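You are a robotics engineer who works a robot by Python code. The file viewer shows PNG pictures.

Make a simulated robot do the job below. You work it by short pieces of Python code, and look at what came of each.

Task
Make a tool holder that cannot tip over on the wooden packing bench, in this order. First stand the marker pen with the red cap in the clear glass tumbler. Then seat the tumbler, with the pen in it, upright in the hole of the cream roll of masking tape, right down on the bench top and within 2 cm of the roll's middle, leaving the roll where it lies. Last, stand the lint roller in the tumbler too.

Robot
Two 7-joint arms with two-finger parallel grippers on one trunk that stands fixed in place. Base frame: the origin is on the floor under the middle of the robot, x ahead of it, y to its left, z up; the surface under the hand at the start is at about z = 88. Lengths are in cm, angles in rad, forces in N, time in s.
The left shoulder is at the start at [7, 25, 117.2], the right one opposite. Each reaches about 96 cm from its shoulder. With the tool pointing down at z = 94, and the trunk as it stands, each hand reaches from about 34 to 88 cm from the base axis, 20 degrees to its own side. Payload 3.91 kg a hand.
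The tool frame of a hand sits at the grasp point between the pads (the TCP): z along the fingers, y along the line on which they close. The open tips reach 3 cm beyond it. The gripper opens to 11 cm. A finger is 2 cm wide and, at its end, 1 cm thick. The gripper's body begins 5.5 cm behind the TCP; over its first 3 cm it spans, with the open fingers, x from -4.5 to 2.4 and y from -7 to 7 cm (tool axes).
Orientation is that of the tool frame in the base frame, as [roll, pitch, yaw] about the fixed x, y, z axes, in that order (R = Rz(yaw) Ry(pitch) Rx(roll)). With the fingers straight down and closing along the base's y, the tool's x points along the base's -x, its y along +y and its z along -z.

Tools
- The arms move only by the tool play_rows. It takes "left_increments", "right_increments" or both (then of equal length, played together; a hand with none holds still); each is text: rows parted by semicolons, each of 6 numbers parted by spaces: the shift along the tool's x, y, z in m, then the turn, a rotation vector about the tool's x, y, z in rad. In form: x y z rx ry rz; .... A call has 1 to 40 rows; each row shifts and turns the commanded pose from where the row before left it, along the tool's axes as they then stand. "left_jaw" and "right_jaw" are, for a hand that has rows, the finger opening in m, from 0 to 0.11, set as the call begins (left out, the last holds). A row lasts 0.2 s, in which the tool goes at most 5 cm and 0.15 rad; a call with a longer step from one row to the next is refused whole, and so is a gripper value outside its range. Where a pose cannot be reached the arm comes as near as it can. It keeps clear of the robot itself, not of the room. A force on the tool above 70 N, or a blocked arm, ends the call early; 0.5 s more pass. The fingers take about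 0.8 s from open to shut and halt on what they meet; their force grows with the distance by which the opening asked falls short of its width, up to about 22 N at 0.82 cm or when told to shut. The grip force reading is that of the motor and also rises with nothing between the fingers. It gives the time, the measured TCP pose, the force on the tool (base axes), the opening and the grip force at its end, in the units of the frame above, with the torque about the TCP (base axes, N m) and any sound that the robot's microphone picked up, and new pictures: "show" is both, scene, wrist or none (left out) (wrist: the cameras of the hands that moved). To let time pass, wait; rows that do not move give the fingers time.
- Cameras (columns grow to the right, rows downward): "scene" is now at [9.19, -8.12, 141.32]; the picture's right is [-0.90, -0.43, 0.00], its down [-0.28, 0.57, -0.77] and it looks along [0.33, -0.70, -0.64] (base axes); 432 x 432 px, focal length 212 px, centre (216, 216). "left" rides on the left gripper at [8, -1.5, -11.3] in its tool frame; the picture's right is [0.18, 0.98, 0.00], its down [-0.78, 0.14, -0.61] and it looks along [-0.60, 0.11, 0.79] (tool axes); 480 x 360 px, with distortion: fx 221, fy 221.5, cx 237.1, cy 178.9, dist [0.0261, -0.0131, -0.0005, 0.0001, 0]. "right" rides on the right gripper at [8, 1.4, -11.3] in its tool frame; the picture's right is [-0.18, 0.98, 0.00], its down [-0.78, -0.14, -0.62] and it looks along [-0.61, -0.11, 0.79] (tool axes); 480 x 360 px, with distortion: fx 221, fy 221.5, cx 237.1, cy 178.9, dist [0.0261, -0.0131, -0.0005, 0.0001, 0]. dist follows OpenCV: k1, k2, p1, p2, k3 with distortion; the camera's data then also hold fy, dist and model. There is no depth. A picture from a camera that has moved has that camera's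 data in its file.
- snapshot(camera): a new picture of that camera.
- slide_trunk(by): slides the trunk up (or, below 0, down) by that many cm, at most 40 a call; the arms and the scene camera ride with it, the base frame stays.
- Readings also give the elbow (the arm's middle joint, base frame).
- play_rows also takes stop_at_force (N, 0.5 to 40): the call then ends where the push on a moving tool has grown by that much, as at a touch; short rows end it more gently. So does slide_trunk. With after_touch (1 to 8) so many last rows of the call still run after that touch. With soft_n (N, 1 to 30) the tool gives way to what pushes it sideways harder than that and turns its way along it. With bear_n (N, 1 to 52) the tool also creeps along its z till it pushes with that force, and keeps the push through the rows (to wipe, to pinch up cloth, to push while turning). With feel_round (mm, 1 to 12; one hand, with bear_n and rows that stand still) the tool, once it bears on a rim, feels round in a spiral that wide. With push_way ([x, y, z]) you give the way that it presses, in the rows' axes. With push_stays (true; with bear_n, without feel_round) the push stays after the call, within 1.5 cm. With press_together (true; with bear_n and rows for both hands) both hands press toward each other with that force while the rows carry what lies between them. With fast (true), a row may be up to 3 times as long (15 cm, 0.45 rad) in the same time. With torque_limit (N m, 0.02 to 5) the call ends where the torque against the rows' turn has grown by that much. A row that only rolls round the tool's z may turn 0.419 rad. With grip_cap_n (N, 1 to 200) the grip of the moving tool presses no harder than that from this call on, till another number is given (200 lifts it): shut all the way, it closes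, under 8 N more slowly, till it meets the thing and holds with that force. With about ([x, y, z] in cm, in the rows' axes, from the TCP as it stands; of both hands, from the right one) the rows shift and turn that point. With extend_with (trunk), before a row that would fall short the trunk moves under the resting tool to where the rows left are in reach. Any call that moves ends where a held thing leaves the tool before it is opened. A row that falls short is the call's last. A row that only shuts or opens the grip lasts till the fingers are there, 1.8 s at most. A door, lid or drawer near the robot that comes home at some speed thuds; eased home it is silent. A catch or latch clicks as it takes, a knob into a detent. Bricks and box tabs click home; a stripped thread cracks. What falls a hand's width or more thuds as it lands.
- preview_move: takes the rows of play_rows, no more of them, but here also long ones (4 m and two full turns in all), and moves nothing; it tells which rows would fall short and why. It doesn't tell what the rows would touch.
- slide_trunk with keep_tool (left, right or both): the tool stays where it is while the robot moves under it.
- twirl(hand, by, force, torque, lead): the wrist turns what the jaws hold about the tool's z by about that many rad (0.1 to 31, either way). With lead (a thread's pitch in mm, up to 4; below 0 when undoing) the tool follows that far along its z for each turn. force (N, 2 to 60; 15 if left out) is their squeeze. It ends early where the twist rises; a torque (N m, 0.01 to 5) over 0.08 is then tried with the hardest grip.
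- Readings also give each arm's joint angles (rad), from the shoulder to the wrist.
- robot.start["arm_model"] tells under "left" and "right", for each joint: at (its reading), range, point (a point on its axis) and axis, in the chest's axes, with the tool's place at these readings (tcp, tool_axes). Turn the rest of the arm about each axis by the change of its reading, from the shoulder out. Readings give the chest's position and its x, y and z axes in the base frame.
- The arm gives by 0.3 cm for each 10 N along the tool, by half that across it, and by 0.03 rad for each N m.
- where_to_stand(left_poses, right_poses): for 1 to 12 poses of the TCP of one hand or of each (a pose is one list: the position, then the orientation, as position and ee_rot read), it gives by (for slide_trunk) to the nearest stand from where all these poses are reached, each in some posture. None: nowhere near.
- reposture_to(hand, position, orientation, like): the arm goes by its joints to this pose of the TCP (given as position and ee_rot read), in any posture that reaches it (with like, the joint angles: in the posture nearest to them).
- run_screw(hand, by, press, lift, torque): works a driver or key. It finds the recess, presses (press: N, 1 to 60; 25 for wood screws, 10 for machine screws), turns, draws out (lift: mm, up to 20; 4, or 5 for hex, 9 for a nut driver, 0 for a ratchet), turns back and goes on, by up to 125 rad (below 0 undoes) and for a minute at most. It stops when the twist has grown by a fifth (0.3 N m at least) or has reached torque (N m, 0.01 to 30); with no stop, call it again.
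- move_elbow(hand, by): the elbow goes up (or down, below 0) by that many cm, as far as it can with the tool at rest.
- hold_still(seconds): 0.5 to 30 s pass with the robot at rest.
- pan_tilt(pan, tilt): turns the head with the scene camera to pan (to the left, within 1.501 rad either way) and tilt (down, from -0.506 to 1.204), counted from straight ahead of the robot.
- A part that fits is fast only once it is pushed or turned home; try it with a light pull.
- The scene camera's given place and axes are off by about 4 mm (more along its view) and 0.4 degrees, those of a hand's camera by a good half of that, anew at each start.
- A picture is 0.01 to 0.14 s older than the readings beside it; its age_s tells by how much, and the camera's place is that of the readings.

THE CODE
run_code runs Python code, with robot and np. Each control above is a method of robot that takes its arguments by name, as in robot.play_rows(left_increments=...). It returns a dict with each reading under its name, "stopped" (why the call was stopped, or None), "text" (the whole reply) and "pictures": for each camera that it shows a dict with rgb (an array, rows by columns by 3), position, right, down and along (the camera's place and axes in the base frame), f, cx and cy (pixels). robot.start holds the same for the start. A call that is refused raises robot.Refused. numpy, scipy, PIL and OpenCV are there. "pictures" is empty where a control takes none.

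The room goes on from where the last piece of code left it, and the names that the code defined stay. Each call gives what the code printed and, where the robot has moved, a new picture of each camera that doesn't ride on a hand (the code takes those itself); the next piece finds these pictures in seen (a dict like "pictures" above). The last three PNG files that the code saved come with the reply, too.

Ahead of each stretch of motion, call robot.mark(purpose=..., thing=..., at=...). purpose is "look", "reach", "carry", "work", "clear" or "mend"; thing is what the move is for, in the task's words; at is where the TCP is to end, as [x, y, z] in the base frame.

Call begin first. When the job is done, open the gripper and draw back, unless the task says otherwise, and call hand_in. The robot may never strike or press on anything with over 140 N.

Request:
begin()

```text
The code runs in /workdir/runs/start0.
time: 0.0
left_position: [57.05, -9.51, 125.47]
left_ee_rot: [3.139, 0.0, -3.139]
left_wrist_force: [0.1, 0.4, -0.6]
left_ft_torque: [0.03, 0.01, 0.0]
left_width: 11.01
left_finger_force: 0.0
left_joint angles: [1.843, -0.021, -1.192, 1.183, 1.696, -2.011, 1.286]
left_elbow: [45.21, 22.31, 128.93]
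right_position: [40.64, -56.67, 118.96]
right_ee_rot: [-3.141, -0.001, -3.142]
right_wrist_force: [-0.3, -0.1, -0.1]
right_ft_torque: [0.0, -0.02, 0.01]
right_width: 10.97
right_finger_force: 0.0
right_joint angles: [0.309, 2.011, -0.117, 1.824, 2.03, -1.663, 0.18]
right_elbow: [3.84, -61.45, 133.63]
trunk travel left (down, up): [-60.7, 33.3]
chest position: [0.36, -0.21, 117.25]
chest axes: [[1.0, 0.0004, -0.0032], [-0.0004, 1.0, 0.0023], [0.0032, -0.0023, 1.0]]
head pan, tilt: [-1.124, 0.686]
at 0 s; pictures: scene
```

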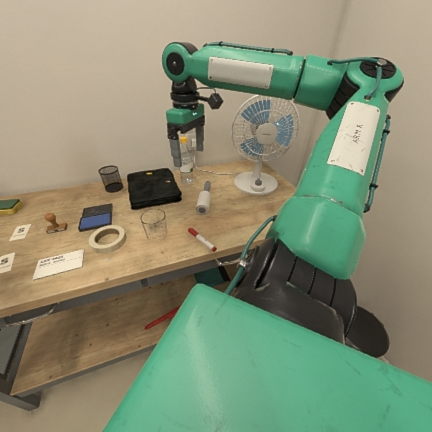

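```python
from PIL import Image
import cv2, json
print(robot.start.keys())
print(robot.start['arm_model'])
def save(p,name,s=2,box=None):
    im=Image.fromarray(np.asarray(p['rgb']).astype(np.uint8))
    if box: im=im.crop(box)
    im=im.resize((int(im.width*s),int(im.height*s)),Image.LANCZOS)
    im.save(name)
S0=robot.snapshot(camera='scene')['pictures']['scene']
print({k:v for k,v in S0.items() if k!='rgb'})
save(S0,'s0.png',5,(60,120,280,300))
R0=robot.snapshot(camera='right')['pictures']['right']
L0=robot.snapshot(camera='left')['pictures']['left']
print({k:v for k,v in R0.items() if k!='rgb'})
save(R0,'r0.png',2);save(L0,'l0.png',2)
```

```text
dict_keys(['stopped', 'text', 'time', 'left_position', 'left_ee_rot', 'left_wrist_force', 'left_ft_torque', 'left_width', 'left_finger_force', 'left_joint angles', 'left_elbow', 'right_position', 'right_ee_rot', 'right_wrist_force', 'right_ft_torque', 'right_width', 'right_finger_force', 'right_joint angles', 'right_elbow', 'trunk travel left (down, up)', 'chest position', 'chest axes', 'head pan, tilt', 'pictures', 'arm_model'])
{'left': {'at': [1.84254, -0.02025, -1.19154, 1.18316, 1.69646, -2.01132, 1.28578], 'range': [[-1.15192, 2.96706], [-0.40143, 2.56563], [-2.56563, 2.56563], [0.03491, 2.51327], [-2.86234, 2.86234], [-2.00713, 2.00713], [-3.00197, 3.00197]], 'point': [[6.63, 17.71, 0.01], [6.63, 25.27, 0.0], [18.18, 25.03, 3.25], [44.88, 22.62, 11.56], [49.76, 13.03, 16.88], [56.15, -8.77, 27.7], [56.18, -8.79, 22.2]], 'axis': [[0.0, -1.0, 0.0023], [-0.2714, 0.0022, 0.9625], [-0.9623, 0.0196, -0.2714], [0.2449, -0.3722, -0.8953], [-0.2539, 0.8665, -0.4297], [-0.959, -0.2833, -0.0047], [-0.0055, 0.0022, 1.0]], 'slides': [False, False, False, False, False, False, False], 'tcp': [56.25, -8.82, 8.7], 'tool_axes': [[-1.0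, -0.0023, -0.0055], [-0.0022, 1.0, -0.0023], [0.0055, -0.0022, -1.0]]}, 'right': {'at': [0.30962, 2.00992, -0.11729, 1.82422, 2.02982, -1.66278, 0.18012], 'range': [[-1.15192, 2.96706], [-0.40143, 2.56563], [-2.56563, 2.56563], [0.03491, 2.51327], [-2.86234, 2.86234], [-2.00713, 2.00713], [-3.00197, 3.00197]], 'point': [[6.63, -17.17, 0.09], [6.63, -24.73, 0.11], [5.06, -35.59, 4.99], [3.35, -61.0, 16.78], [15.18, -60.66, 18.81], [39.82, -56.16, 21.24], [39.84, -56.18, 15.74]], 'axis': [[0.0, -1.0, 0.0023], [-0.9515, -0.0007, -0.3077], [-0.1308, -0.9042, 0.4066], [-0.1652, 0.4242, 0.8904], [0.9791, 0.179, 0.0964], [0.1794, -0.9838, 0.0044], [0.0053, -0.0035, -1.0]], 'slides': [False, False, False, False, False, False, False], 'tcp': [39.92, -56.22, 2.24], 'tool_axes': [[-1.0, -0.0002, -0.0053], [-0.0002, 1.0, -0.0035], [0.0053, -0.0035, -1.0]]}}
{'position': array([  9.19,  -8.12, 141.32]), 'right': array([-0.9018, -0.4321,  0.0019]), 'down': array([-0.2759,  0.5725, -0.7721]), 'along': array([ 0.3325, -0.6968, -0.6355]), 'f': 211.5, 'cx': 216.0, 'cy': 216.0, 'age_s': 0.025}
{'position': array([ 32.77, -55.32, 130.31]), 'right': array([0.1782, 0.984 , 0.0021]), 'down': array([ 0.7761, -0.1417,  0.6145]), 'along': array([ 0.6049, -0.1078, -0.7889]), 'f': 221.0, 'cx': 237.1, 'cy': 178.9, 'fy': 221.5, 'dist': array([ 0.0261, -0.0131, -0.0005,  0.0001,  0.    ]), 'model': 'radial', 'age_s': 0.035}
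at 0 s; pictures: s0.png, r0.png, l0.png
```

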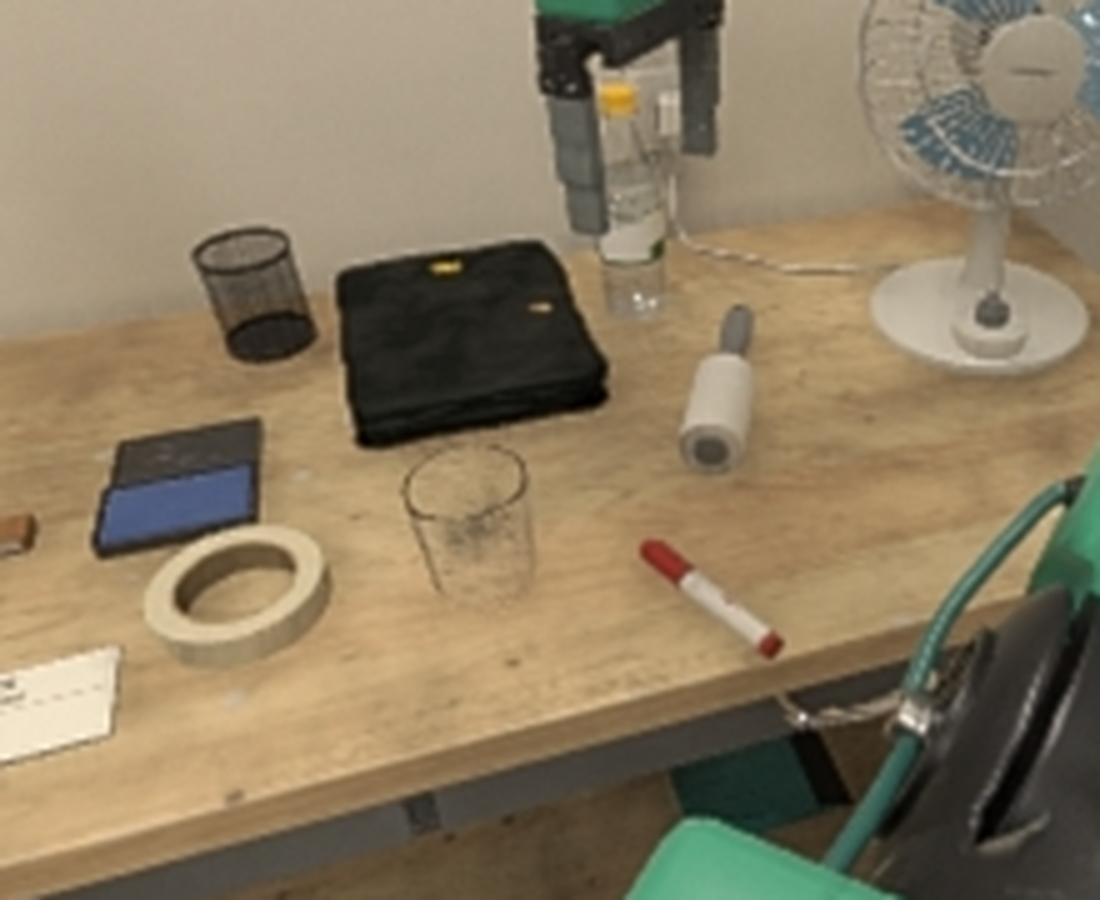

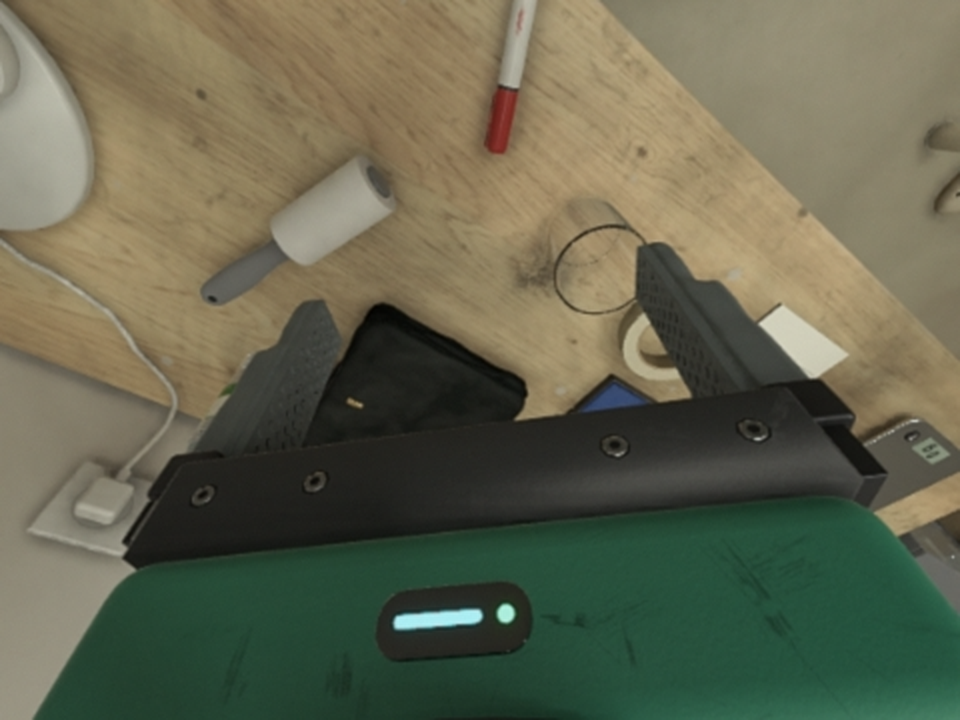

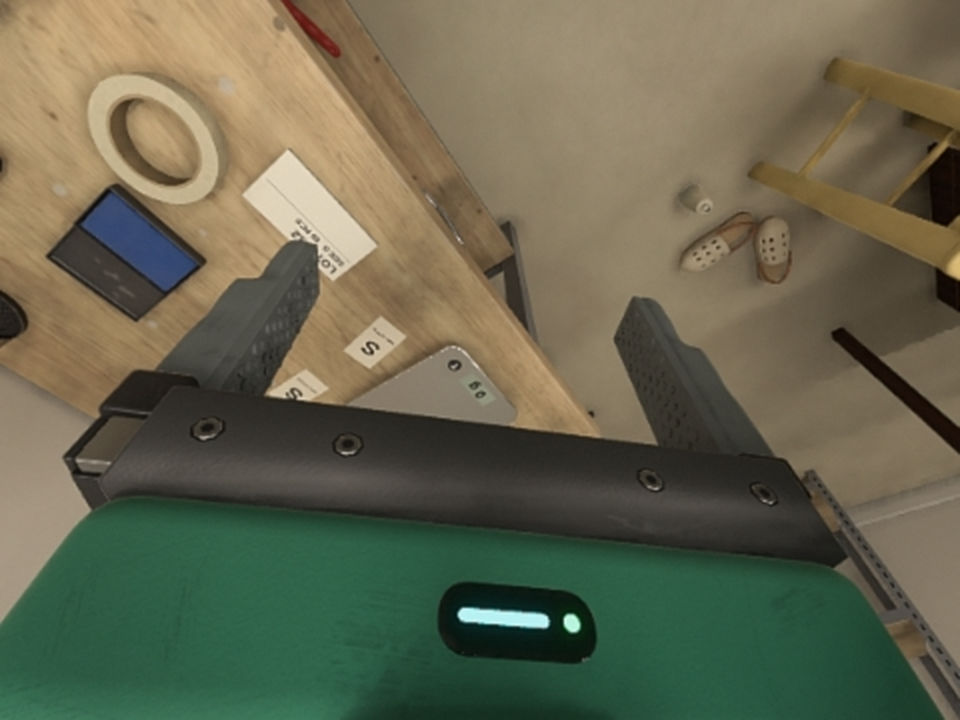

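```python
from scipy.spatial.transform import Rotation as Ro
from scipy.optimize import least_squares
from PIL import ImageDraw
np.set_printoptions(precision=3,suppress=True)
def KD(p):
    K=np.array([[p['f'],0,p['cx']],[0,p.get('fy',p['f']),p['cy']],[0,0,1.]])
    D=np.array(p.get('dist',np.zeros(5)),float)
    return K,D
def camR(p):
    M=np.array([p['right'],p['down'],p['along']],float).T
    u,s,vt=np.linalg.svd(M); return u@vt
def ray(p,u,v):
    K,D=KD(p)
    x,y=cv2.undistortPoints(np.array([[[u,v]]],float),K,D)[0,0]
    d=camR(p)@np.array([x,y,1]); return np.array(p['position'],float),d/np.linalg.norm(d)
def onz(p,u,v,z):
    o,d=ray(p,u,v); return o+d*(z-o[2])/d[2]
def proj(p,P):
    K,D=KD(p);P=np.atleast_2d(np.array(P,float))
    Q=(P-p['position'])@camR(p)
    return cv2.projectPoints(Q,np.zeros(3),np.zeros(3),K,D)[0].reshape(-1,2)
def tri(*obs):
    A=np.zeros((3,3));b=np.zeros(3);rs=[]
    for p,u,v in obs:
        o,d=ray(p,u,v);M=np.eye(3)-np.outer(d,d);A+=M;b+=M@o;rs.append((o,M))
    X=np.linalg.solve(A,b)
    return X,[round(float(np.linalg.norm(M@(X-o))),2) for o,M in rs]
def zoom(p,name,box,s=8,curves=(),grid=10):
    im=Image.fromarray(np.asarray(p['rgb']).astype(np.uint8)).crop(box)
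    im=im.resize((im.width*s,im.height*s),Image.BICUBIC);d=ImageDraw.Draw(im)
    if grid:
        for u in range((box[0]//grid+1)*grid,box[2],grid):
            x=(u-box[0]+.5)*s;d.line([x,0,x,8],fill=(0,0,255));d.text((x-8,10),str(u),fill=(0,0,255))
        for v in range((box[1]//grid+1)*grid,box[3],grid):
            y=(v-box[1]+.5)*s;d.line([0,y,8,y],fill=(0,0,255));d.text((10,y-5),str(v),fill=(0,0,255))
    for c in curves:
        uv=proj(p,c);uv=(uv-np.array(box[:2])+.5)*s
        for a in uv: d.ellipse([a[0]-1.2,a[1]-1.2,a[0]+1.2,a[1]+1.2],fill=(0,255,0))
    im.save(name)
def sp(x,y): return (S0,60+x/5-.5,120+y/5-.5)
def rp(x,y): return (R0,x/2-.5,y/2-.5)
def lp(x,y): return (L0,x/2-.5,y/2-.5)
print('knot',tri(sp(512,662),rp(641,152)))
print('knot2',tri(sp(234,796),rp(803,212),lp(279,23)))
print('blob',tri(sp(235,697),rp(735,273),lp(226,86)))
print('blob2',tri(sp(302,475),rp(560,390),lp(59,189)))
print('cap end',tri(sp(648,545),rp(496,150)))
print('cap band',tri(sp(684,577),rp(508,88)))
print('roller end',tri(sp(711,452),rp(379,181)))
print('handle end',tri(sp(741,308),rp(205,297)))
zoom(S0,'a.png',(80,195,175,260),10)
zoom(R0,'b.png',(85,55,215,170),8)
zoom(R0,'c.png',(230,0,360,200),5)
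```

```text
knot (array([ 45.269, -42.386,  87.598]), [0.08, 0.08])
knot2 (array([ 53.25 , -27.123,  88.211]), [0.4, 0.1, 0.35])
blob (array([ 58.855, -32.358,  88.284]), [0.36, 0.11, 0.32])
blob2 (array([ 71.972, -51.195,  88.176]), [0.48, 0.12, 0.38])
cap end (array([ 42.462, -55.127,  88.651]), [0.04, 0.04])
cap band (array([ 38.263, -53.42 ,  88.669]), [0.21, 0.21])
roller end (array([ 42.885, -65.658,  89.748]), [0.06, 0.06])
handle end (array([ 51.154, -87.185,  89.485]), [0.22, 0.22])
at 0 s; pictures: a.png, b.png, c.png
```

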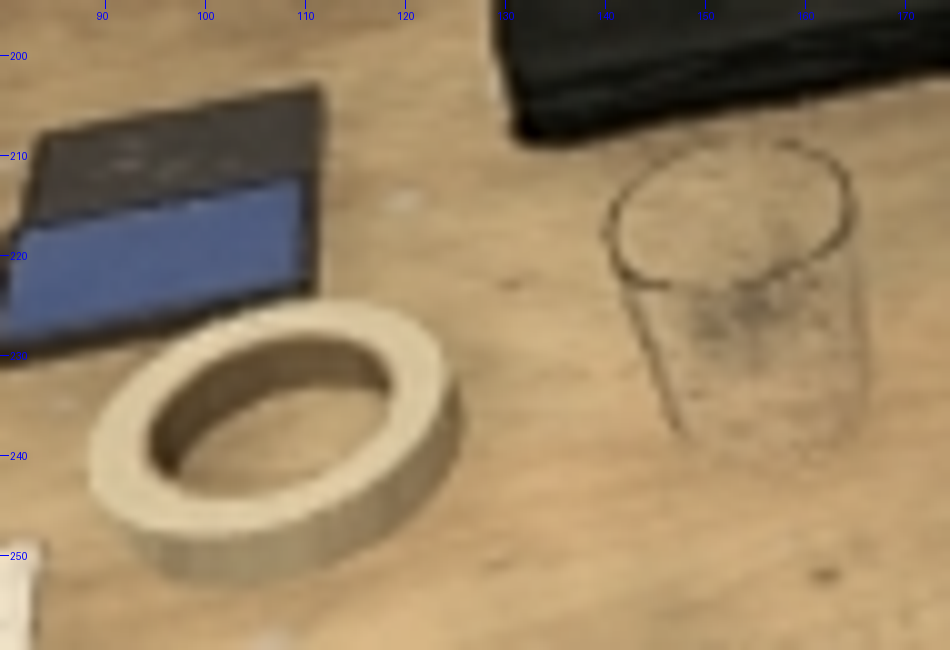

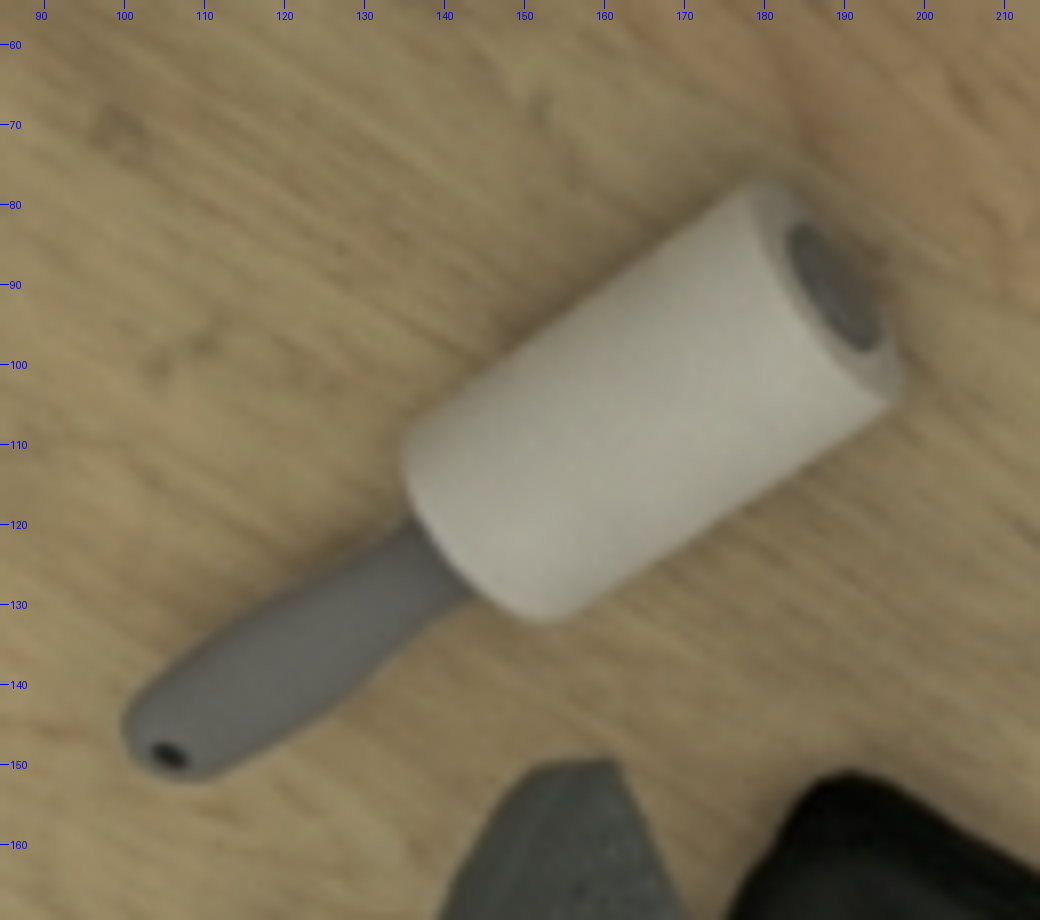

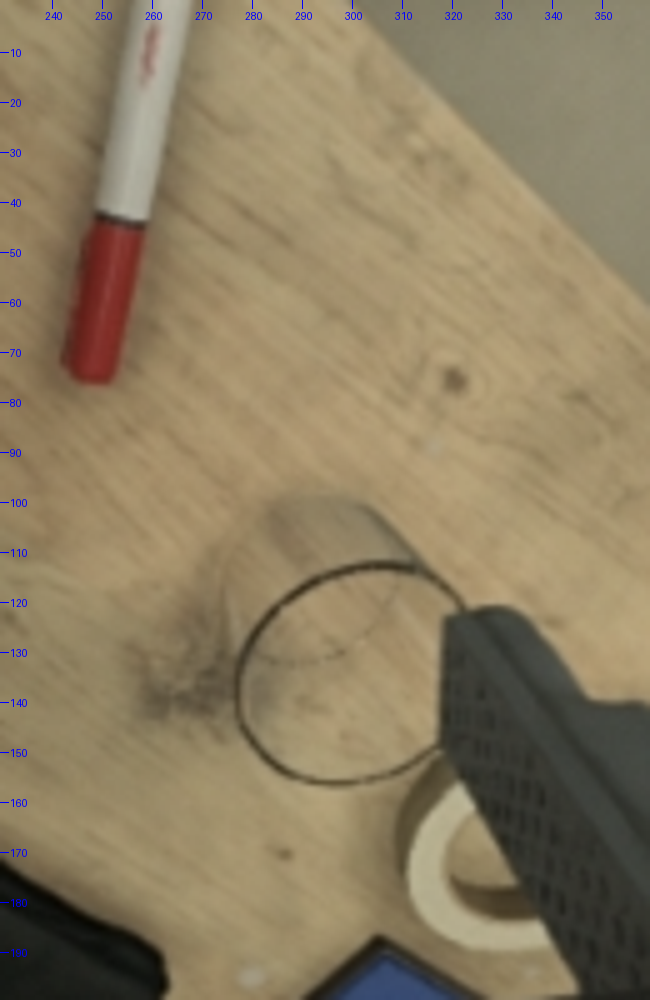

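```python
def zp(p,box,s,pts): return [(p,box[0]+x/s-.5,box[1]+y/s-.5) for x,y in pts]
def circ(c,r,n=60):
    t=np.linspace(0,2*np.pi,n,endpoint=False)
    return np.c_[c[0]+r*np.cos(t),c[1]+r*np.sin(t),np.full(n,c[2])]
def fitcirc(obs,x0,z=None):
    def res(x):
        zz=x[3] if z is None else z
        return [np.linalg.norm(onz(p,u,v,zz)[:2]-x[:2])-x[2] for p,u,v in obs]
    r=least_squares(res,x0 if z is None else x0[:3]); return r.x,np.std(r.fun)
rimS=zp(S0,(80,195),10,[(610,232),(625,190),(680,155),(760,141),(820,153),(851,200),(835,245),(780,277),(710,290),(640,282),(617,260)])
rimR=zp(R0,(230,0),5,[(237,690),(248,645),(280,605),(330,574),(385,565),(430,575),(460,602),(436,750),(390,773),(335,783),(285,770),(250,738)])
print('rim',fitcirc(rimS+rimR,[50,-48,4,97]))
baseR=zp(R0,(230,0),5,[(255,655),(295,663),(335,655),(370,630),(397,590),(365,505),(320,493),(270,503),(225,565)])
for z in (88,88.5,89): print('base',z,fitcirc(baseR,[50,-48,4,97],z))
zoom(L0,'a.png',(30,25,130,115),10)
zoom(S0,'b.png',(180,170,230,260),10)
```

```text
rim (array([ 51.39 , -47.838,   3.96 ,  96.882]), np.float64(0.06673530598827412))
base 88 (array([ 51.605, -47.758,   3.51 ]), np.float64(0.06702978495247501))
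base 88.5 (array([ 51.383, -47.847,   3.468]), np.float64(0.06623765797359915))
base 89 (array([ 51.16 , -47.937,   3.427]), np.float64(0.06544553099472332))
at 0 s; pictures: a.png, b.png
```

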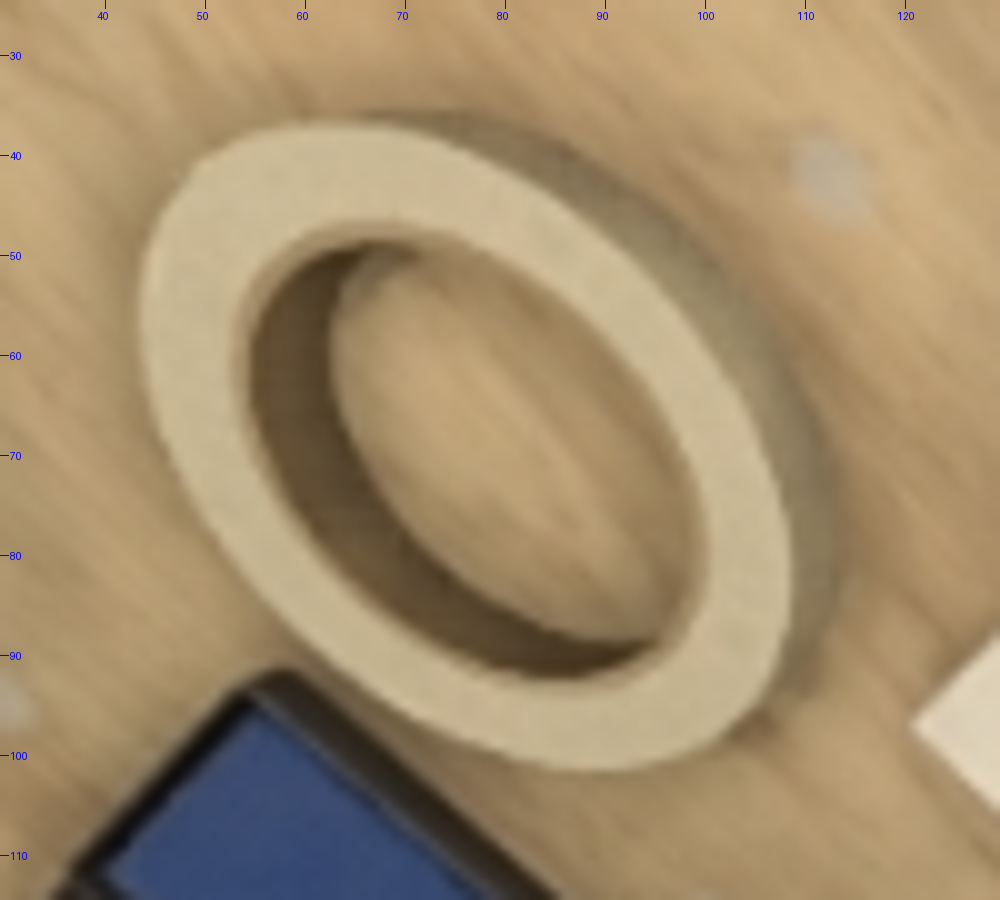

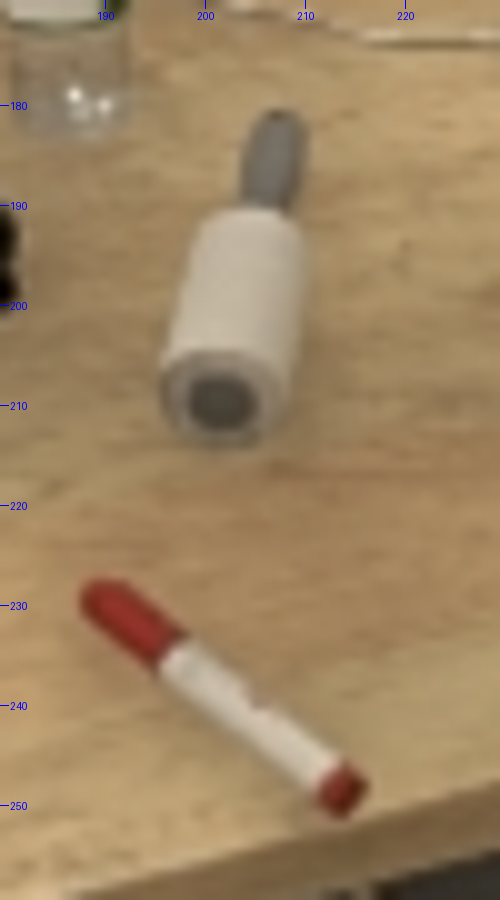

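```python
outL=zp(L0,(30,25),10,[(139,320),(155,220),(210,155),(330,121),(450,145),(580,215),(700,335),(775,480),(792,590),(755,705),(680,758),(590,772),(460,745),(330,665),(220,540),(160,420)])
inL=zp(L0,(30,25),10,[(249,370),(270,295),(320,252),(380,240),(480,250),(570,300),(655,400),(703,530),(685,620),(630,667),(560,680),(460,657),(350,580),(280,480)])
inbL=zp(L0,(30,25),10,[(330,350),(345,290),(345,440),(400,535),(480,600),(570,635),(640,640)])
outS=zp(S0,(80,195),10,[(89,460),(110,400),(180,340),(300,301),(390,308),(440,355),(443,400),(400,460),(310,515),(210,535),(120,515)])
inS=zp(S0,(80,195),10,[(148,440),(175,390),(240,350),(310,335),(370,348),(395,385),(370,440),(300,485),(230,499),(170,482)])
outR=zp(R0,(230,0),5,[(460,785),(425,820),(408,875),(420,920),(460,945),(510,950),(545,943)])
print('out all',fitcirc(outL+outS+outR,[62,-38,5,90]))
print('out LR',fitcirc(outL+outR,[62,-38,5,90]))
print('in all',fitcirc(inL+inS,[62,-38,4,90]))
for z in (90,90.4,90.8):
    print(z,[fitcirc(o,[62,-38,5,90],z)[0] for o in (outL,inL,outS,inS,outR)])
print('bottom',fitcirc(inbL,[62,-38,4,90],88))
# pen
for nm,o in dict(capS=zp(S0,(180,170),10,[(90,590)]),endS=zp(S0,(180,170),10,[(348,797)]),capR=zp(R0,(230,0),5,[(91,382)]),bandR=zp(R0,(230,0),5,[(121,220),(95,216),(147,224)]),topR=zp(R0,(230,0),5,[(163,0),(134,0),(191,4)])).items():
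    print(nm,[onz(*a,88.8) for a in o])
# roller
for nm,pts,z in [('end',[(833,288),(760,180),(900,400)],90.4),('neck',[(415,425),(565,618)],90.4),('hneck',[(412,517),(472,597)],90),('hmid',[(260,612),(325,708)],89.6),('hend',[(135,765),(168,755)],89.3)]:
    print(nm,[onz(*a,z) for a in zp(R0,(85,55),8,pts)])
for nm,pts,z in [('end',[(221,402),(160,398),(285,405)],90.4),('neck',[(200,235),(303,245)],90.4),('hend',[(282,118)],89.3)]:
    print('S',nm,[onz(*a,z) for a in zp(S0,(180,170),10,pts)])
print('fan base',[onz(*sp(*a),89) for a in [(872,305),(1088,320),(990,372),(970,258)]])
print('bottle',onz(*sp(636,305),88))
print('black',[onz(*sp(*a),88) for a in [(362,448),(606,402)]],[onz(*sp(*a),91) for a in [(540,242),(338,272)]])
print('edge',[onz(*sp(*a),88) for a in [(0,868),(1000,598)]],'back',[onz(*sp(*a),88) for a in [(0,342),(930,203)]])
```

```text
out all (array([ 64.586, -38.665,   5.657,  90.713]), np.float64(0.2563136556798497))
out LR (array([ 64.49 , -38.818,   5.594,  90.977]), np.float64(0.06716989234117489))
in all (array([ 64.541, -38.648,   3.935,  90.507]), np.float64(0.25888770470730493))
90 [array([ 64.825, -39.416,   5.732]), array([ 64.735, -39.275,   3.967]), array([ 65.296, -38.607,   5.718]), array([ 65.094, -38.535,   3.952]), array([ 65.391, -38.665,   5.516])]
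90.4 [array([ 64.69 , -39.172,   5.683]), array([ 64.601, -39.032,   3.934]), array([ 64.859, -38.37 ,   5.673]), array([ 64.659, -38.298,   3.922]), array([ 65.068, -38.83 ,   5.461])]
90.8 [array([ 64.556, -38.928,   5.634]), array([ 64.467, -38.79 ,   3.9  ]), array([ 64.421, -38.132,   5.629]), array([ 64.223, -38.061,   3.891]), array([ 64.744, -38.996,   5.407])]
bottom (array([ 64.844, -39.428,   3.659]), np.float64(0.036823890721492336))
capS [array([ 42.601, -54.891,  88.8  ])]
endS [array([ 29.766, -50.004,  88.8  ])]
capR [array([ 42.62 , -55.141,  88.8  ])]
bandR [array([ 38.059, -53.485,  88.8  ]), array([ 37.802, -54.29 ,  88.8  ]), array([ 38.318, -52.678,  88.8  ])]
topR [array([ 32.904, -51.576,  88.8  ]), array([ 32.753, -52.403,  88.8  ]), array([ 33.139, -50.786,  88.8  ])]
end [array([ 42.735, -65.606,  90.4  ]), array([ 40.386, -66.428,  90.4  ]), array([ 45.33 , -64.879,  90.4  ])]
neck [array([ 43.958, -75.877,  90.4  ]), array([ 49.03 , -74.462,  90.4  ])]
hneck [array([ 46.114, -77.158,  90.   ]), array([ 48.272, -76.656,  90.   ])]
hmid [array([ 47.89 , -82.182,  89.6  ]), array([ 50.649, -81.906,  89.6  ])]
hend [array([ 51.48 , -87.829,  89.3  ]), array([ 51.353, -86.816,  89.3  ])]
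S end [array([ 42.614, -65.008,  90.4  ]), array([ 44.902, -64.191,  90.4  ]), array([ 40.261, -65.93 ,  90.4  ])]
S neck [array([ 49.144, -75.069,  90.4  ]), array([ 44.741, -76.321,  90.4  ])]
S hend [array([ 51.425, -87.215,  89.3  ])]
fan base [array([ 40.485, -93.929,  89.   ]), array([  20.782, -100.293,   89.   ]), array([ 26.59 , -87.518,  89.   ]), array([  34.858, -107.479,   89.   ])]
bottle [ 62.256 -85.338  88.   ]
black [array([ 70.28 , -55.559,  88.   ]), array([ 55.764, -69.869,  88.   ])] [array([ 75.001, -87.688,  91.   ]), array([ 89.11 , -73.718,  91.   ])]
edge [array([ 61.4  , -17.897,  88.   ]), array([ 17.854, -61.715,  88.   ])] back [array([112.62 , -53.339,  88.   ]), array([  43.773, -120.452,   88.   ])]
at 0 s; pictures: none, as the robot has not moved
```

```python
from scipy.spatial.transform import Slerp
from scipy.ndimage import gaussian_filter1d
Z=np.array([0,0,1.]);rad=np.radians
def fdir(az): return np.array([np.cos(rad(az)),np.sin(rad(az)),0])
def Rt(az,t):
    f=fdir(az);t=rad(t)
    z=-np.cos(t)*Z+np.sin(t)*f;x=-(np.cos(t)*f+np.sin(t)*Z)
    return np.c_[x,np.cross(z,x),z]
last=robot.start
def pose(r=None):
    r=r or last
    return np.array(r['right_position'],float),Ro.from_euler('xyz',r['right_ee_rot']).as_matrix()
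def rows_of(ps):
    out=[]
    for (p0,R0_),(p1,R1_) in zip(ps[:-1],ps[1:]):
        out.append(np.r_[R0_.T@(p1-p0)/100,Ro.from_matrix(R0_.T@R1_).as_rotvec()])
    return np.array(out)
def txt(rows): return '; '.join(' '.join('%.5f'%v for v in r) for r in rows)
def path(wps,v=3.5,w=0.12,blend=0.6,ramp=2.0,start=None):
    W=[start or pose()]+[(np.array(p,float),R) for p,R in wps]
    vs=v if hasattr(v,'__len__') else [v]*len(wps)
    T=[0]
    for (a,b,vv) in zip(W[:-1],W[1:],vs):
        T.append(T[-1]+max(np.linalg.norm(b[0]-a[0])/vv,Ro.from_matrix(a[1].T@b[1]).magnitude()/w,1e-3))
    T=np.array(T);N=1000;t=np.linspace(0,T[-1],N)
    P=np.c_[[np.interp(t,T,[q[0][i] for q in W]) for i in range(3)]].T
    Q=Slerp(T,Ro.from_matrix([q[1] for q in W]))(np.clip(t,0,T[-1])).as_quat()
    for i in range(1,N):
        if Q[i]@Q[i-1]<0:Q[i]*=-1
    X=np.c_[P,Q]
    if blend and len(wps)>1:
        E=np.r_[2*X[0]-X[:0:-1],X,2*X[-1]-X[-2::-1]]
        X=gaussian_filter1d(E,blend/T[-1]*N,axis=0)[N-1:2*N-1]
    n=int(np.ceil(T[-1]+ramp))
    tt=(np.arange(n)+.5);sp_=np.sin(np.pi/2*np.clip(np.minimum(tt,n-tt)/max(ramp,1e-3),0,1))**2 if ramp else np.ones(n)
    s=np.r_[0,np.cumsum(sp_)];s=s/s[-1]*T[-1]
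    Y=np.c_[[np.interp(s,t,X[:,i]) for i in range(7)]].T
    return [(y[:3],Ro.from_quat(y[3:]).as_matrix()) for y in Y]
def report(r):
    print('t',r['time'],'stopped',r['stopped'],'pos',r['right_position'],'rot',r['right_ee_rot'],'F',r['right_wrist_force'],'T',r['right_ft_torque'],'w',r['right_width'],'g',r['right_finger_force'],'q',r['right_joint angles'],'elbow',r['right_elbow'])
    for l in r['text'].split('\n'):
        if not l.startswith(('left_','right_','time','chest','head','trunk')): print('  >',l)
cmd=pose()
def play(ps,jaw=None,still=0,**kw):
    global last,cmd
    rows=rows_of(ps) if len(ps)>1 else np.zeros((0,6))
    if still: rows=np.r_[rows,np.zeros((still,6))]
    if jaw is not None: kw['right_jaw']=jaw/100
    last=robot.play_rows(right_increments=txt(rows),**kw);report(last)
    cmd=ps[-1] if not last['stopped'] else pose()
    p,R=pose();print('  rows',len(rows),'err',p-ps[-1][0],np.degrees(Ro.from_matrix(R@ps[-1][1].T).as_rotvec()))
    return last
def prev(wps):
    r=robot.preview_move(right_increments=txt(rows_of([pose()]+[(np.array(p,float),R) for p,R in wps])));print(r['text'])
def snap(c='right'): return robot.snapshot(camera=c)['pictures'][c]
prev([([28,-49.7,99],Rt(-20.5,25)),([31,-50.8,91.4],Rt(-20.5,25)),([33,-50.8,103],Rt(-20.5,20)),([46,-46.5,113],Rt(-20.5,-40)),([49.5,-48,101.5],Rt(-20.5,-40)),([51.4,-47.8,104],Rt(-20.5,0)),([51.4,-47.8,97],Rt(-20.5,0)),([64.6,-38.9,101],Rt(-20.5,0)),([64.6,-38.9,97],Rt(-20.5,0)),([64.6,-38.9,107],Rt(-20.5,0)),([43,-66,100],Rt(-68.5,30)),([45,-71,91.5],Rt(-68.5,30)),([45,-71,105],Rt(-68.5,30)),([63,-36,118],Rt(-45,-45)),([62,-36,106],Rt(-45,-45))])
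```

```text
right hand would fall short: row 1, 2 (row 1: joint 4 at its end (1 is at the shoulder); short by 2.9 cm and 0.07 rad; another posture of the arm reaches the last pose; with extend_with the robot looks for a place from which the rows are in reach)
at 0 s; pictures: scene
```

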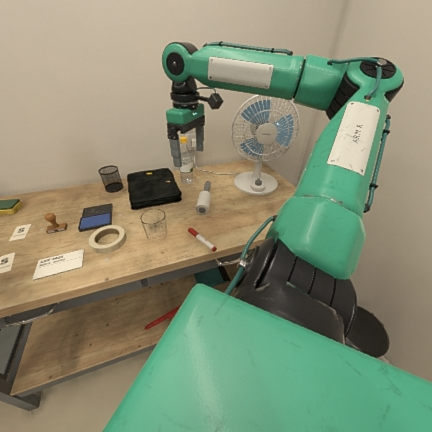

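```python
def zt(az,t): return Rt(az,t)[:,2]
for t in (10,15,18):
    g=np.array([32.0,-51.15,88.9])-2.55*zt(-20.5,t)
    print('cap down',t,g)
    prev([(g+[0,0,8],Rt(-20.5,t)),(g,Rt(-20.5,t)),(g+[3,0,11],Rt(-20.5,t-5)),([46,-46.5,113],Rt(-45,t-65)),([49.5,-48,101.5],Rt(-45,t-65))])
    prev([(g+[0,0,8],Rt(-20.5,t)),(g,Rt(-20.5,t)),(g+[3,0,11],Rt(-20.5,t-5)),([46,-46.5,113],Rt(-20.5,t-65)),([49.5,-48,101.5],Rt(-20.5,t-65))])
AM=robot.start['arm_model']['right']
def FK(q,r=None):
    r=r or last
    R=np.eye(3);t=np.zeros(3);pts=[]
    for i in range(7):
        a=np.array(AM['axis'][i]);a=a/np.linalg.norm(a);p=np.array(AM['point'][i])
        pts.append(R@p+t)
        Ri=Ro.from_rotvec(a*(q[i]-AM['at'][i])).as_matrix()
        t=R@(p-Ri@p)+t;R=R@Ri
    C=np.array(r['chest axes']).T;c=np.array(r['chest position'])
    return C@(R@np.array(AM['tcp'])+t)+c,C@R@np.array(AM['tool_axes']).T,np.array(pts)@C.T+c
def track(ps,q=None):
    q=np.array(last['right_joint angles'] if q is None else q,float);lo,hi=np.array(AM['range']).T;out=[]
    for p,R in ps:
        q0=np.clip(q,lo+1e-4,hi-1e-4)
        def f(q):
            a,b,_=FK(q);return np.r_[a-p,30*Ro.from_matrix(b@R.T).as_rotvec(),0.3*(q-q0)]
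        s=least_squares(f,q0,bounds=(lo,hi));q=s.x;out.append(np.r_[q,np.linalg.norm(s.fun[:6]),FK(q)[2][3]])
    return np.array(out)
g=np.array([32.0,-51.15,88.9])-2.55*zt(-20.5,15)
ps=path([(g+[0,0,8],Rt(-20.5,15)),(g,Rt(-20.5,15)),(g+[3,0,11],Rt(-20.5,10)),([46,-46.5,113],Rt(-20.5,-50)),([49.5,-48,101.5],Rt(-20.5,-50))])
print(track(ps)[::2])
```

```text
cap down 10 [ 31.585 -50.995  91.411]
every row is in reach
every row is in reach
cap down 15 [ 31.382 -50.919  91.363]
every row is in reach
every row is in reach
cap down 18 [ 31.262 -50.874  91.325]
every row is in reach
every row is in reach
[[  0.291   2.007  -0.11    1.814   2.026  -1.659   0.175   0.      4.119
  -61.285 133.856]
 [  0.424   2.011  -0.276   1.922   1.992  -1.563   0.258   0.002   1.958
  -61.37  133.14 ]
 [  0.578   2.084  -0.564   2.121   1.916  -1.313   0.41    0.002  -1.805
  -60.309 133.881]
 [  0.629   2.149  -0.786   2.294   1.756  -1.064   0.607   0.001  -4.013
  -59.222 134.818]
 [  0.618   2.142  -0.979   2.406   1.477  -0.877   0.86    0.002  -3.8
  -59.498 134.402]
 [  0.578   2.047  -1.077   2.391   1.283  -0.828   0.981   0.001  -1.356
  -61.304 131.837]
 [  0.61    2.064  -0.921   2.356   1.522  -0.975   0.853   0.001  -2.03
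  -60.937 132.339]
 [  0.593   2.003  -0.695   2.256   1.747  -1.236   0.769   0.002  -0.427
  -61.802 131.068]
 [  0.447   1.765  -0.37    2.085   1.857  -1.647   0.796   0.004   5.661
  -64.326 124.421]
 [ -0.184   1.958   0.118   1.899   2.144  -1.655   0.7     0.003  11.763
  -61.894 131.969]
 [ -0.444   2.116   0.253   1.709   2.377  -1.773   0.603   0.001  17.847
  -58.879 135.571]
 [ -0.629   2.236   0.322   1.528   2.553  -1.939   0.536   0.001  23.377
  -56.007 136.536]
 [ -0.79    2.277   0.347   1.433   2.569  -1.925   0.467   0.     27.154
  -54.921 134.575]
 [ -0.95    2.305   0.37    1.347   2.554  -1.852   0.395   0.     30.338
  -54.131 131.68 ]]
at 0 s; pictures: scene
```

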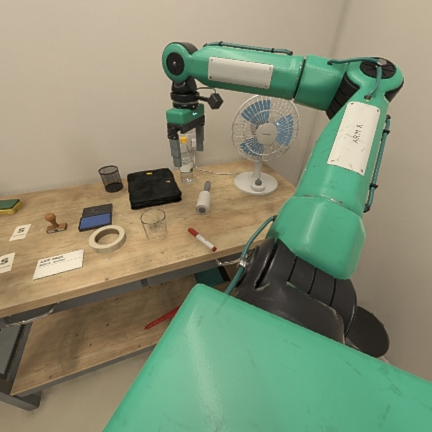

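```python
g=np.array([32.0,-51.15,88.9])-2.55*zt(-20.5,15)
robot.mark(purpose='reach',thing='marker pen with the red cap',at=g.tolist())
r=play(path([(g+[0,0,6],Rt(-20.5,15))]),jaw=5.0)
R1=snap();S1=snap('scene');save(R1,'a.png',2)
zoom(S1,'b.png',(170,200,250,270),10)
```

```text
t 2.8 stopped None pos [31.44, -50.77, 97.31] rot [3.136, 0.259, 2.786] F [-0.2, 0.8, -0.5] T [0.02, 0.0, -0.03] w 5.02 g 0.1 q [0.646, 2.133, -1.012, 2.424, 1.442, -0.878, 0.888] elbow [-4.12, -59.48, 133.55]
  > right joints allow a turn about the tool's z of: [2.094, -3.84]
  rows 9 err [ 0.058  0.149 -0.053] [0.346 0.042 0.209]
at 3 s; pictures: scene, a.png, b.png
```

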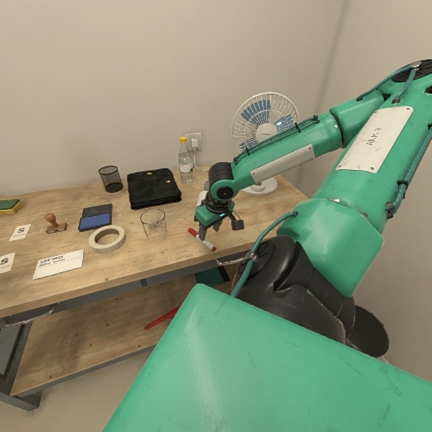

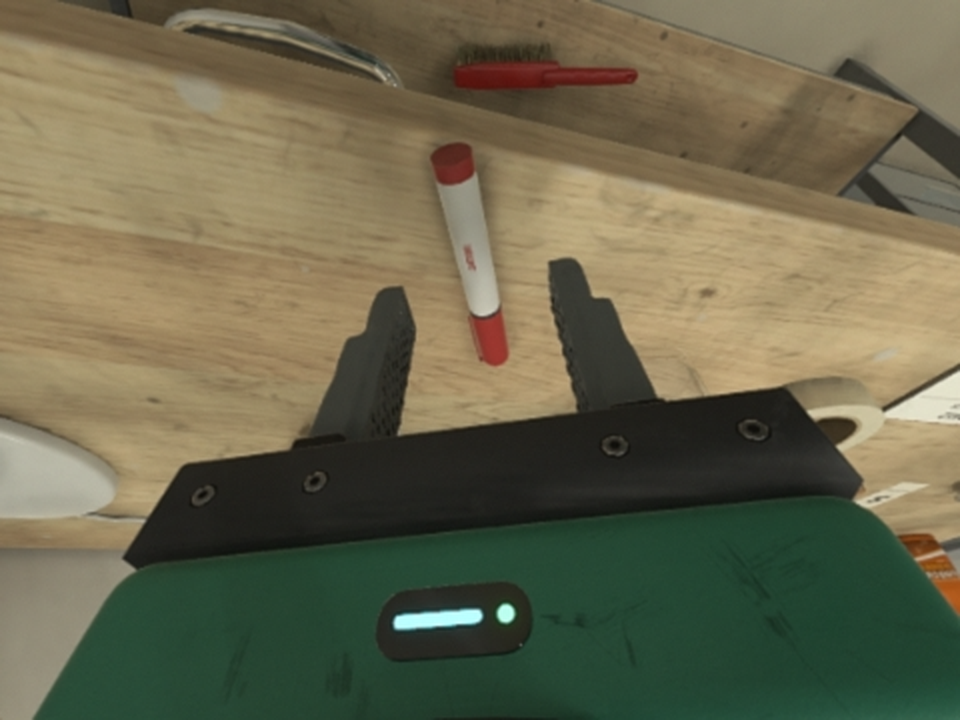

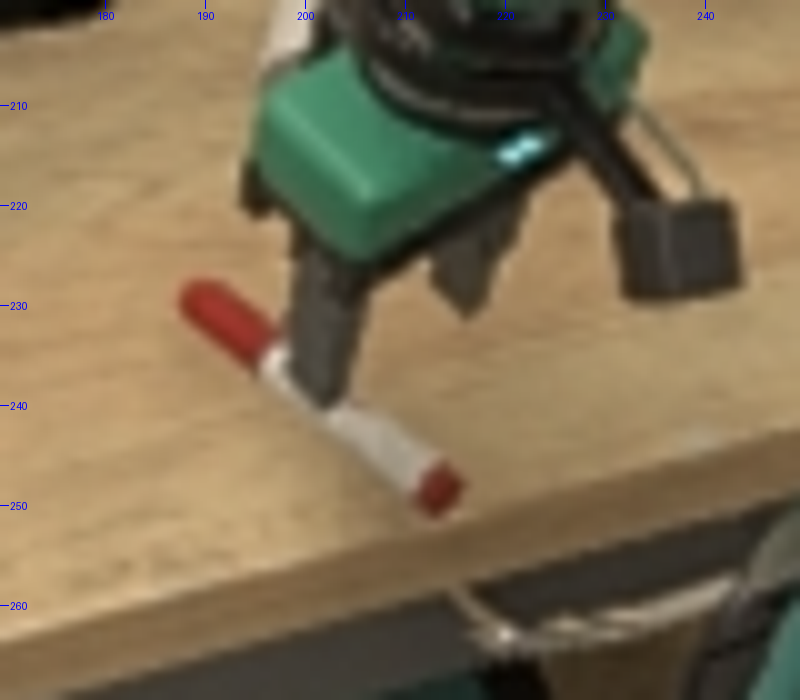

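```python
def h(p,x,y,s=2): return (p,x/s-.5,y/s-.5)
print('knot',tri(rp(641,152),h(R1,707,293)), tri((R0,230+454/5-.5,381/5-.5),h(R1,707,293)))
print('blob',tri(rp(735,273),h(R1,885,354)))
print('blob3',tri((S1,170+69.8-.5,200+43.8-.5),h(R1,199,91)))
print('logo',tri((R0,230+149/5-.5,55/5-.5),h(R1,470,257)))
for z in (88.6,88.9):
  print(z,[onz(*h(R1,*a),z) for a in [(451,154),(431,158),(471,150),(470,315),(501,310),(494,360)]])
zoom(R1,'a.png',(180,60,320,200),7)
zoom(R1,'b.png',(310,120,480,240),6)
```

```text
knot (array([ 45.024, -42.594,  88.182]), [0.0, 0.0]) (array([ 45.068, -42.562,  88.159]), [0.02, 0.02])
blob (array([ 58.811, -32.449,  88.171]), [0.06, 0.06])
blob3 (array([ 23.689, -58.108,  86.684]), [0.17, 0.17])
logo (array([ 34.045, -52.205,  89.833]), [0.0, 0.0])
88.6 [array([ 29.99 , -50.633,  88.6  ]), array([ 29.7  , -51.419,  88.6  ]), array([ 30.278, -49.854,  88.6  ]), array([ 38.608, -54.869,  88.6  ]), array([ 39.234, -53.155,  88.6  ]), array([ 43.213, -55.76 ,  88.6  ])]
88.9 [array([ 29.854, -50.551,  88.9  ]), array([ 29.568, -51.324,  88.9  ]), array([ 30.137, -49.786,  88.9  ]), array([ 38.325, -54.715,  88.9  ]), array([ 38.94, -53.03,  88.9 ]), array([ 42.852, -55.591,  88.9  ])]
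at 3 s; pictures: a.png, b.png
```

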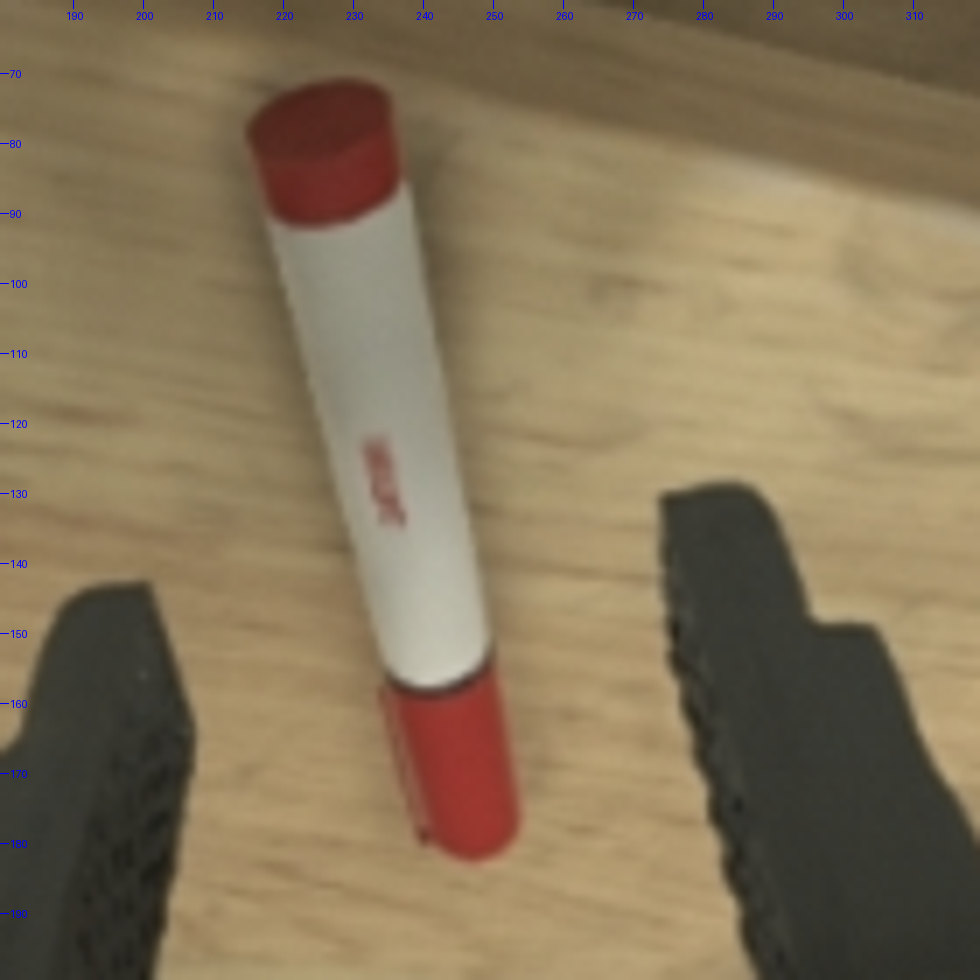

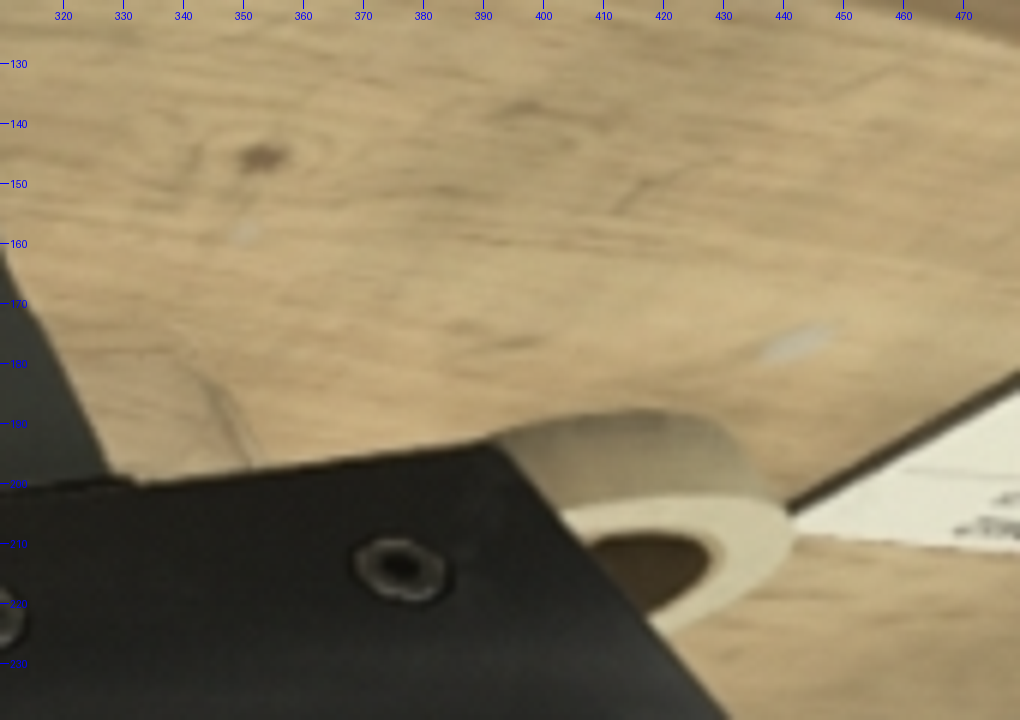

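```python
penG=np.array([32.04,-51.40,89.0]);Rg=Rt(-21,15)
g=penG-2.5*Rg[:,2];print(g)
robot.mark(purpose='reach',thing='marker pen with the red cap',at=g.tolist())
r=play(path([(g,Rg)],v=2.0))
if abs(r['right_wrist_force'][2])<6:
    r=play([cmd],jaw=0,still=1)
R2=snap();save(R2,'a.png',2)
```

```text
[ 31.436 -51.168  91.415]
t 4.2 stopped None pos [31.14, -51.21, 91.49] rot [-3.141, 0.265, 2.777] F [-0.4, -1.6, 0.5] T [-0.04, -0.02, -0.02] w 5.02 g 0.0 q [0.592, 2.039, -1.136, 2.402, 1.206, -0.803, 1.028] elbow [-1.55, -61.45, 131.55]
  > right joints allow a turn about the tool's z of: [2.094, -5.76]
  rows 5 err [-0.296 -0.042  0.075] [-0.096 -0.16   0.102]
t 4.9 stopped None pos [31.15, -51.16, 91.47] rot [-3.14, 0.266, 2.771] F [0.3, 0.1, -0.1] T [-0.05, 0.06, 0.01] w 1.58 g 22.2 q [0.592, 2.037, -1.134, 2.403, 1.196, -0.81, 1.044] elbow [-1.49, -61.43, 131.22]
  > right joints allow a turn about the tool's z of: [2.094, -5.76]
  rows 1 err [-0.286  0.008  0.055] [-0.169 -0.193 -0.257]
at 5 s; pictures: scene, a.png
```

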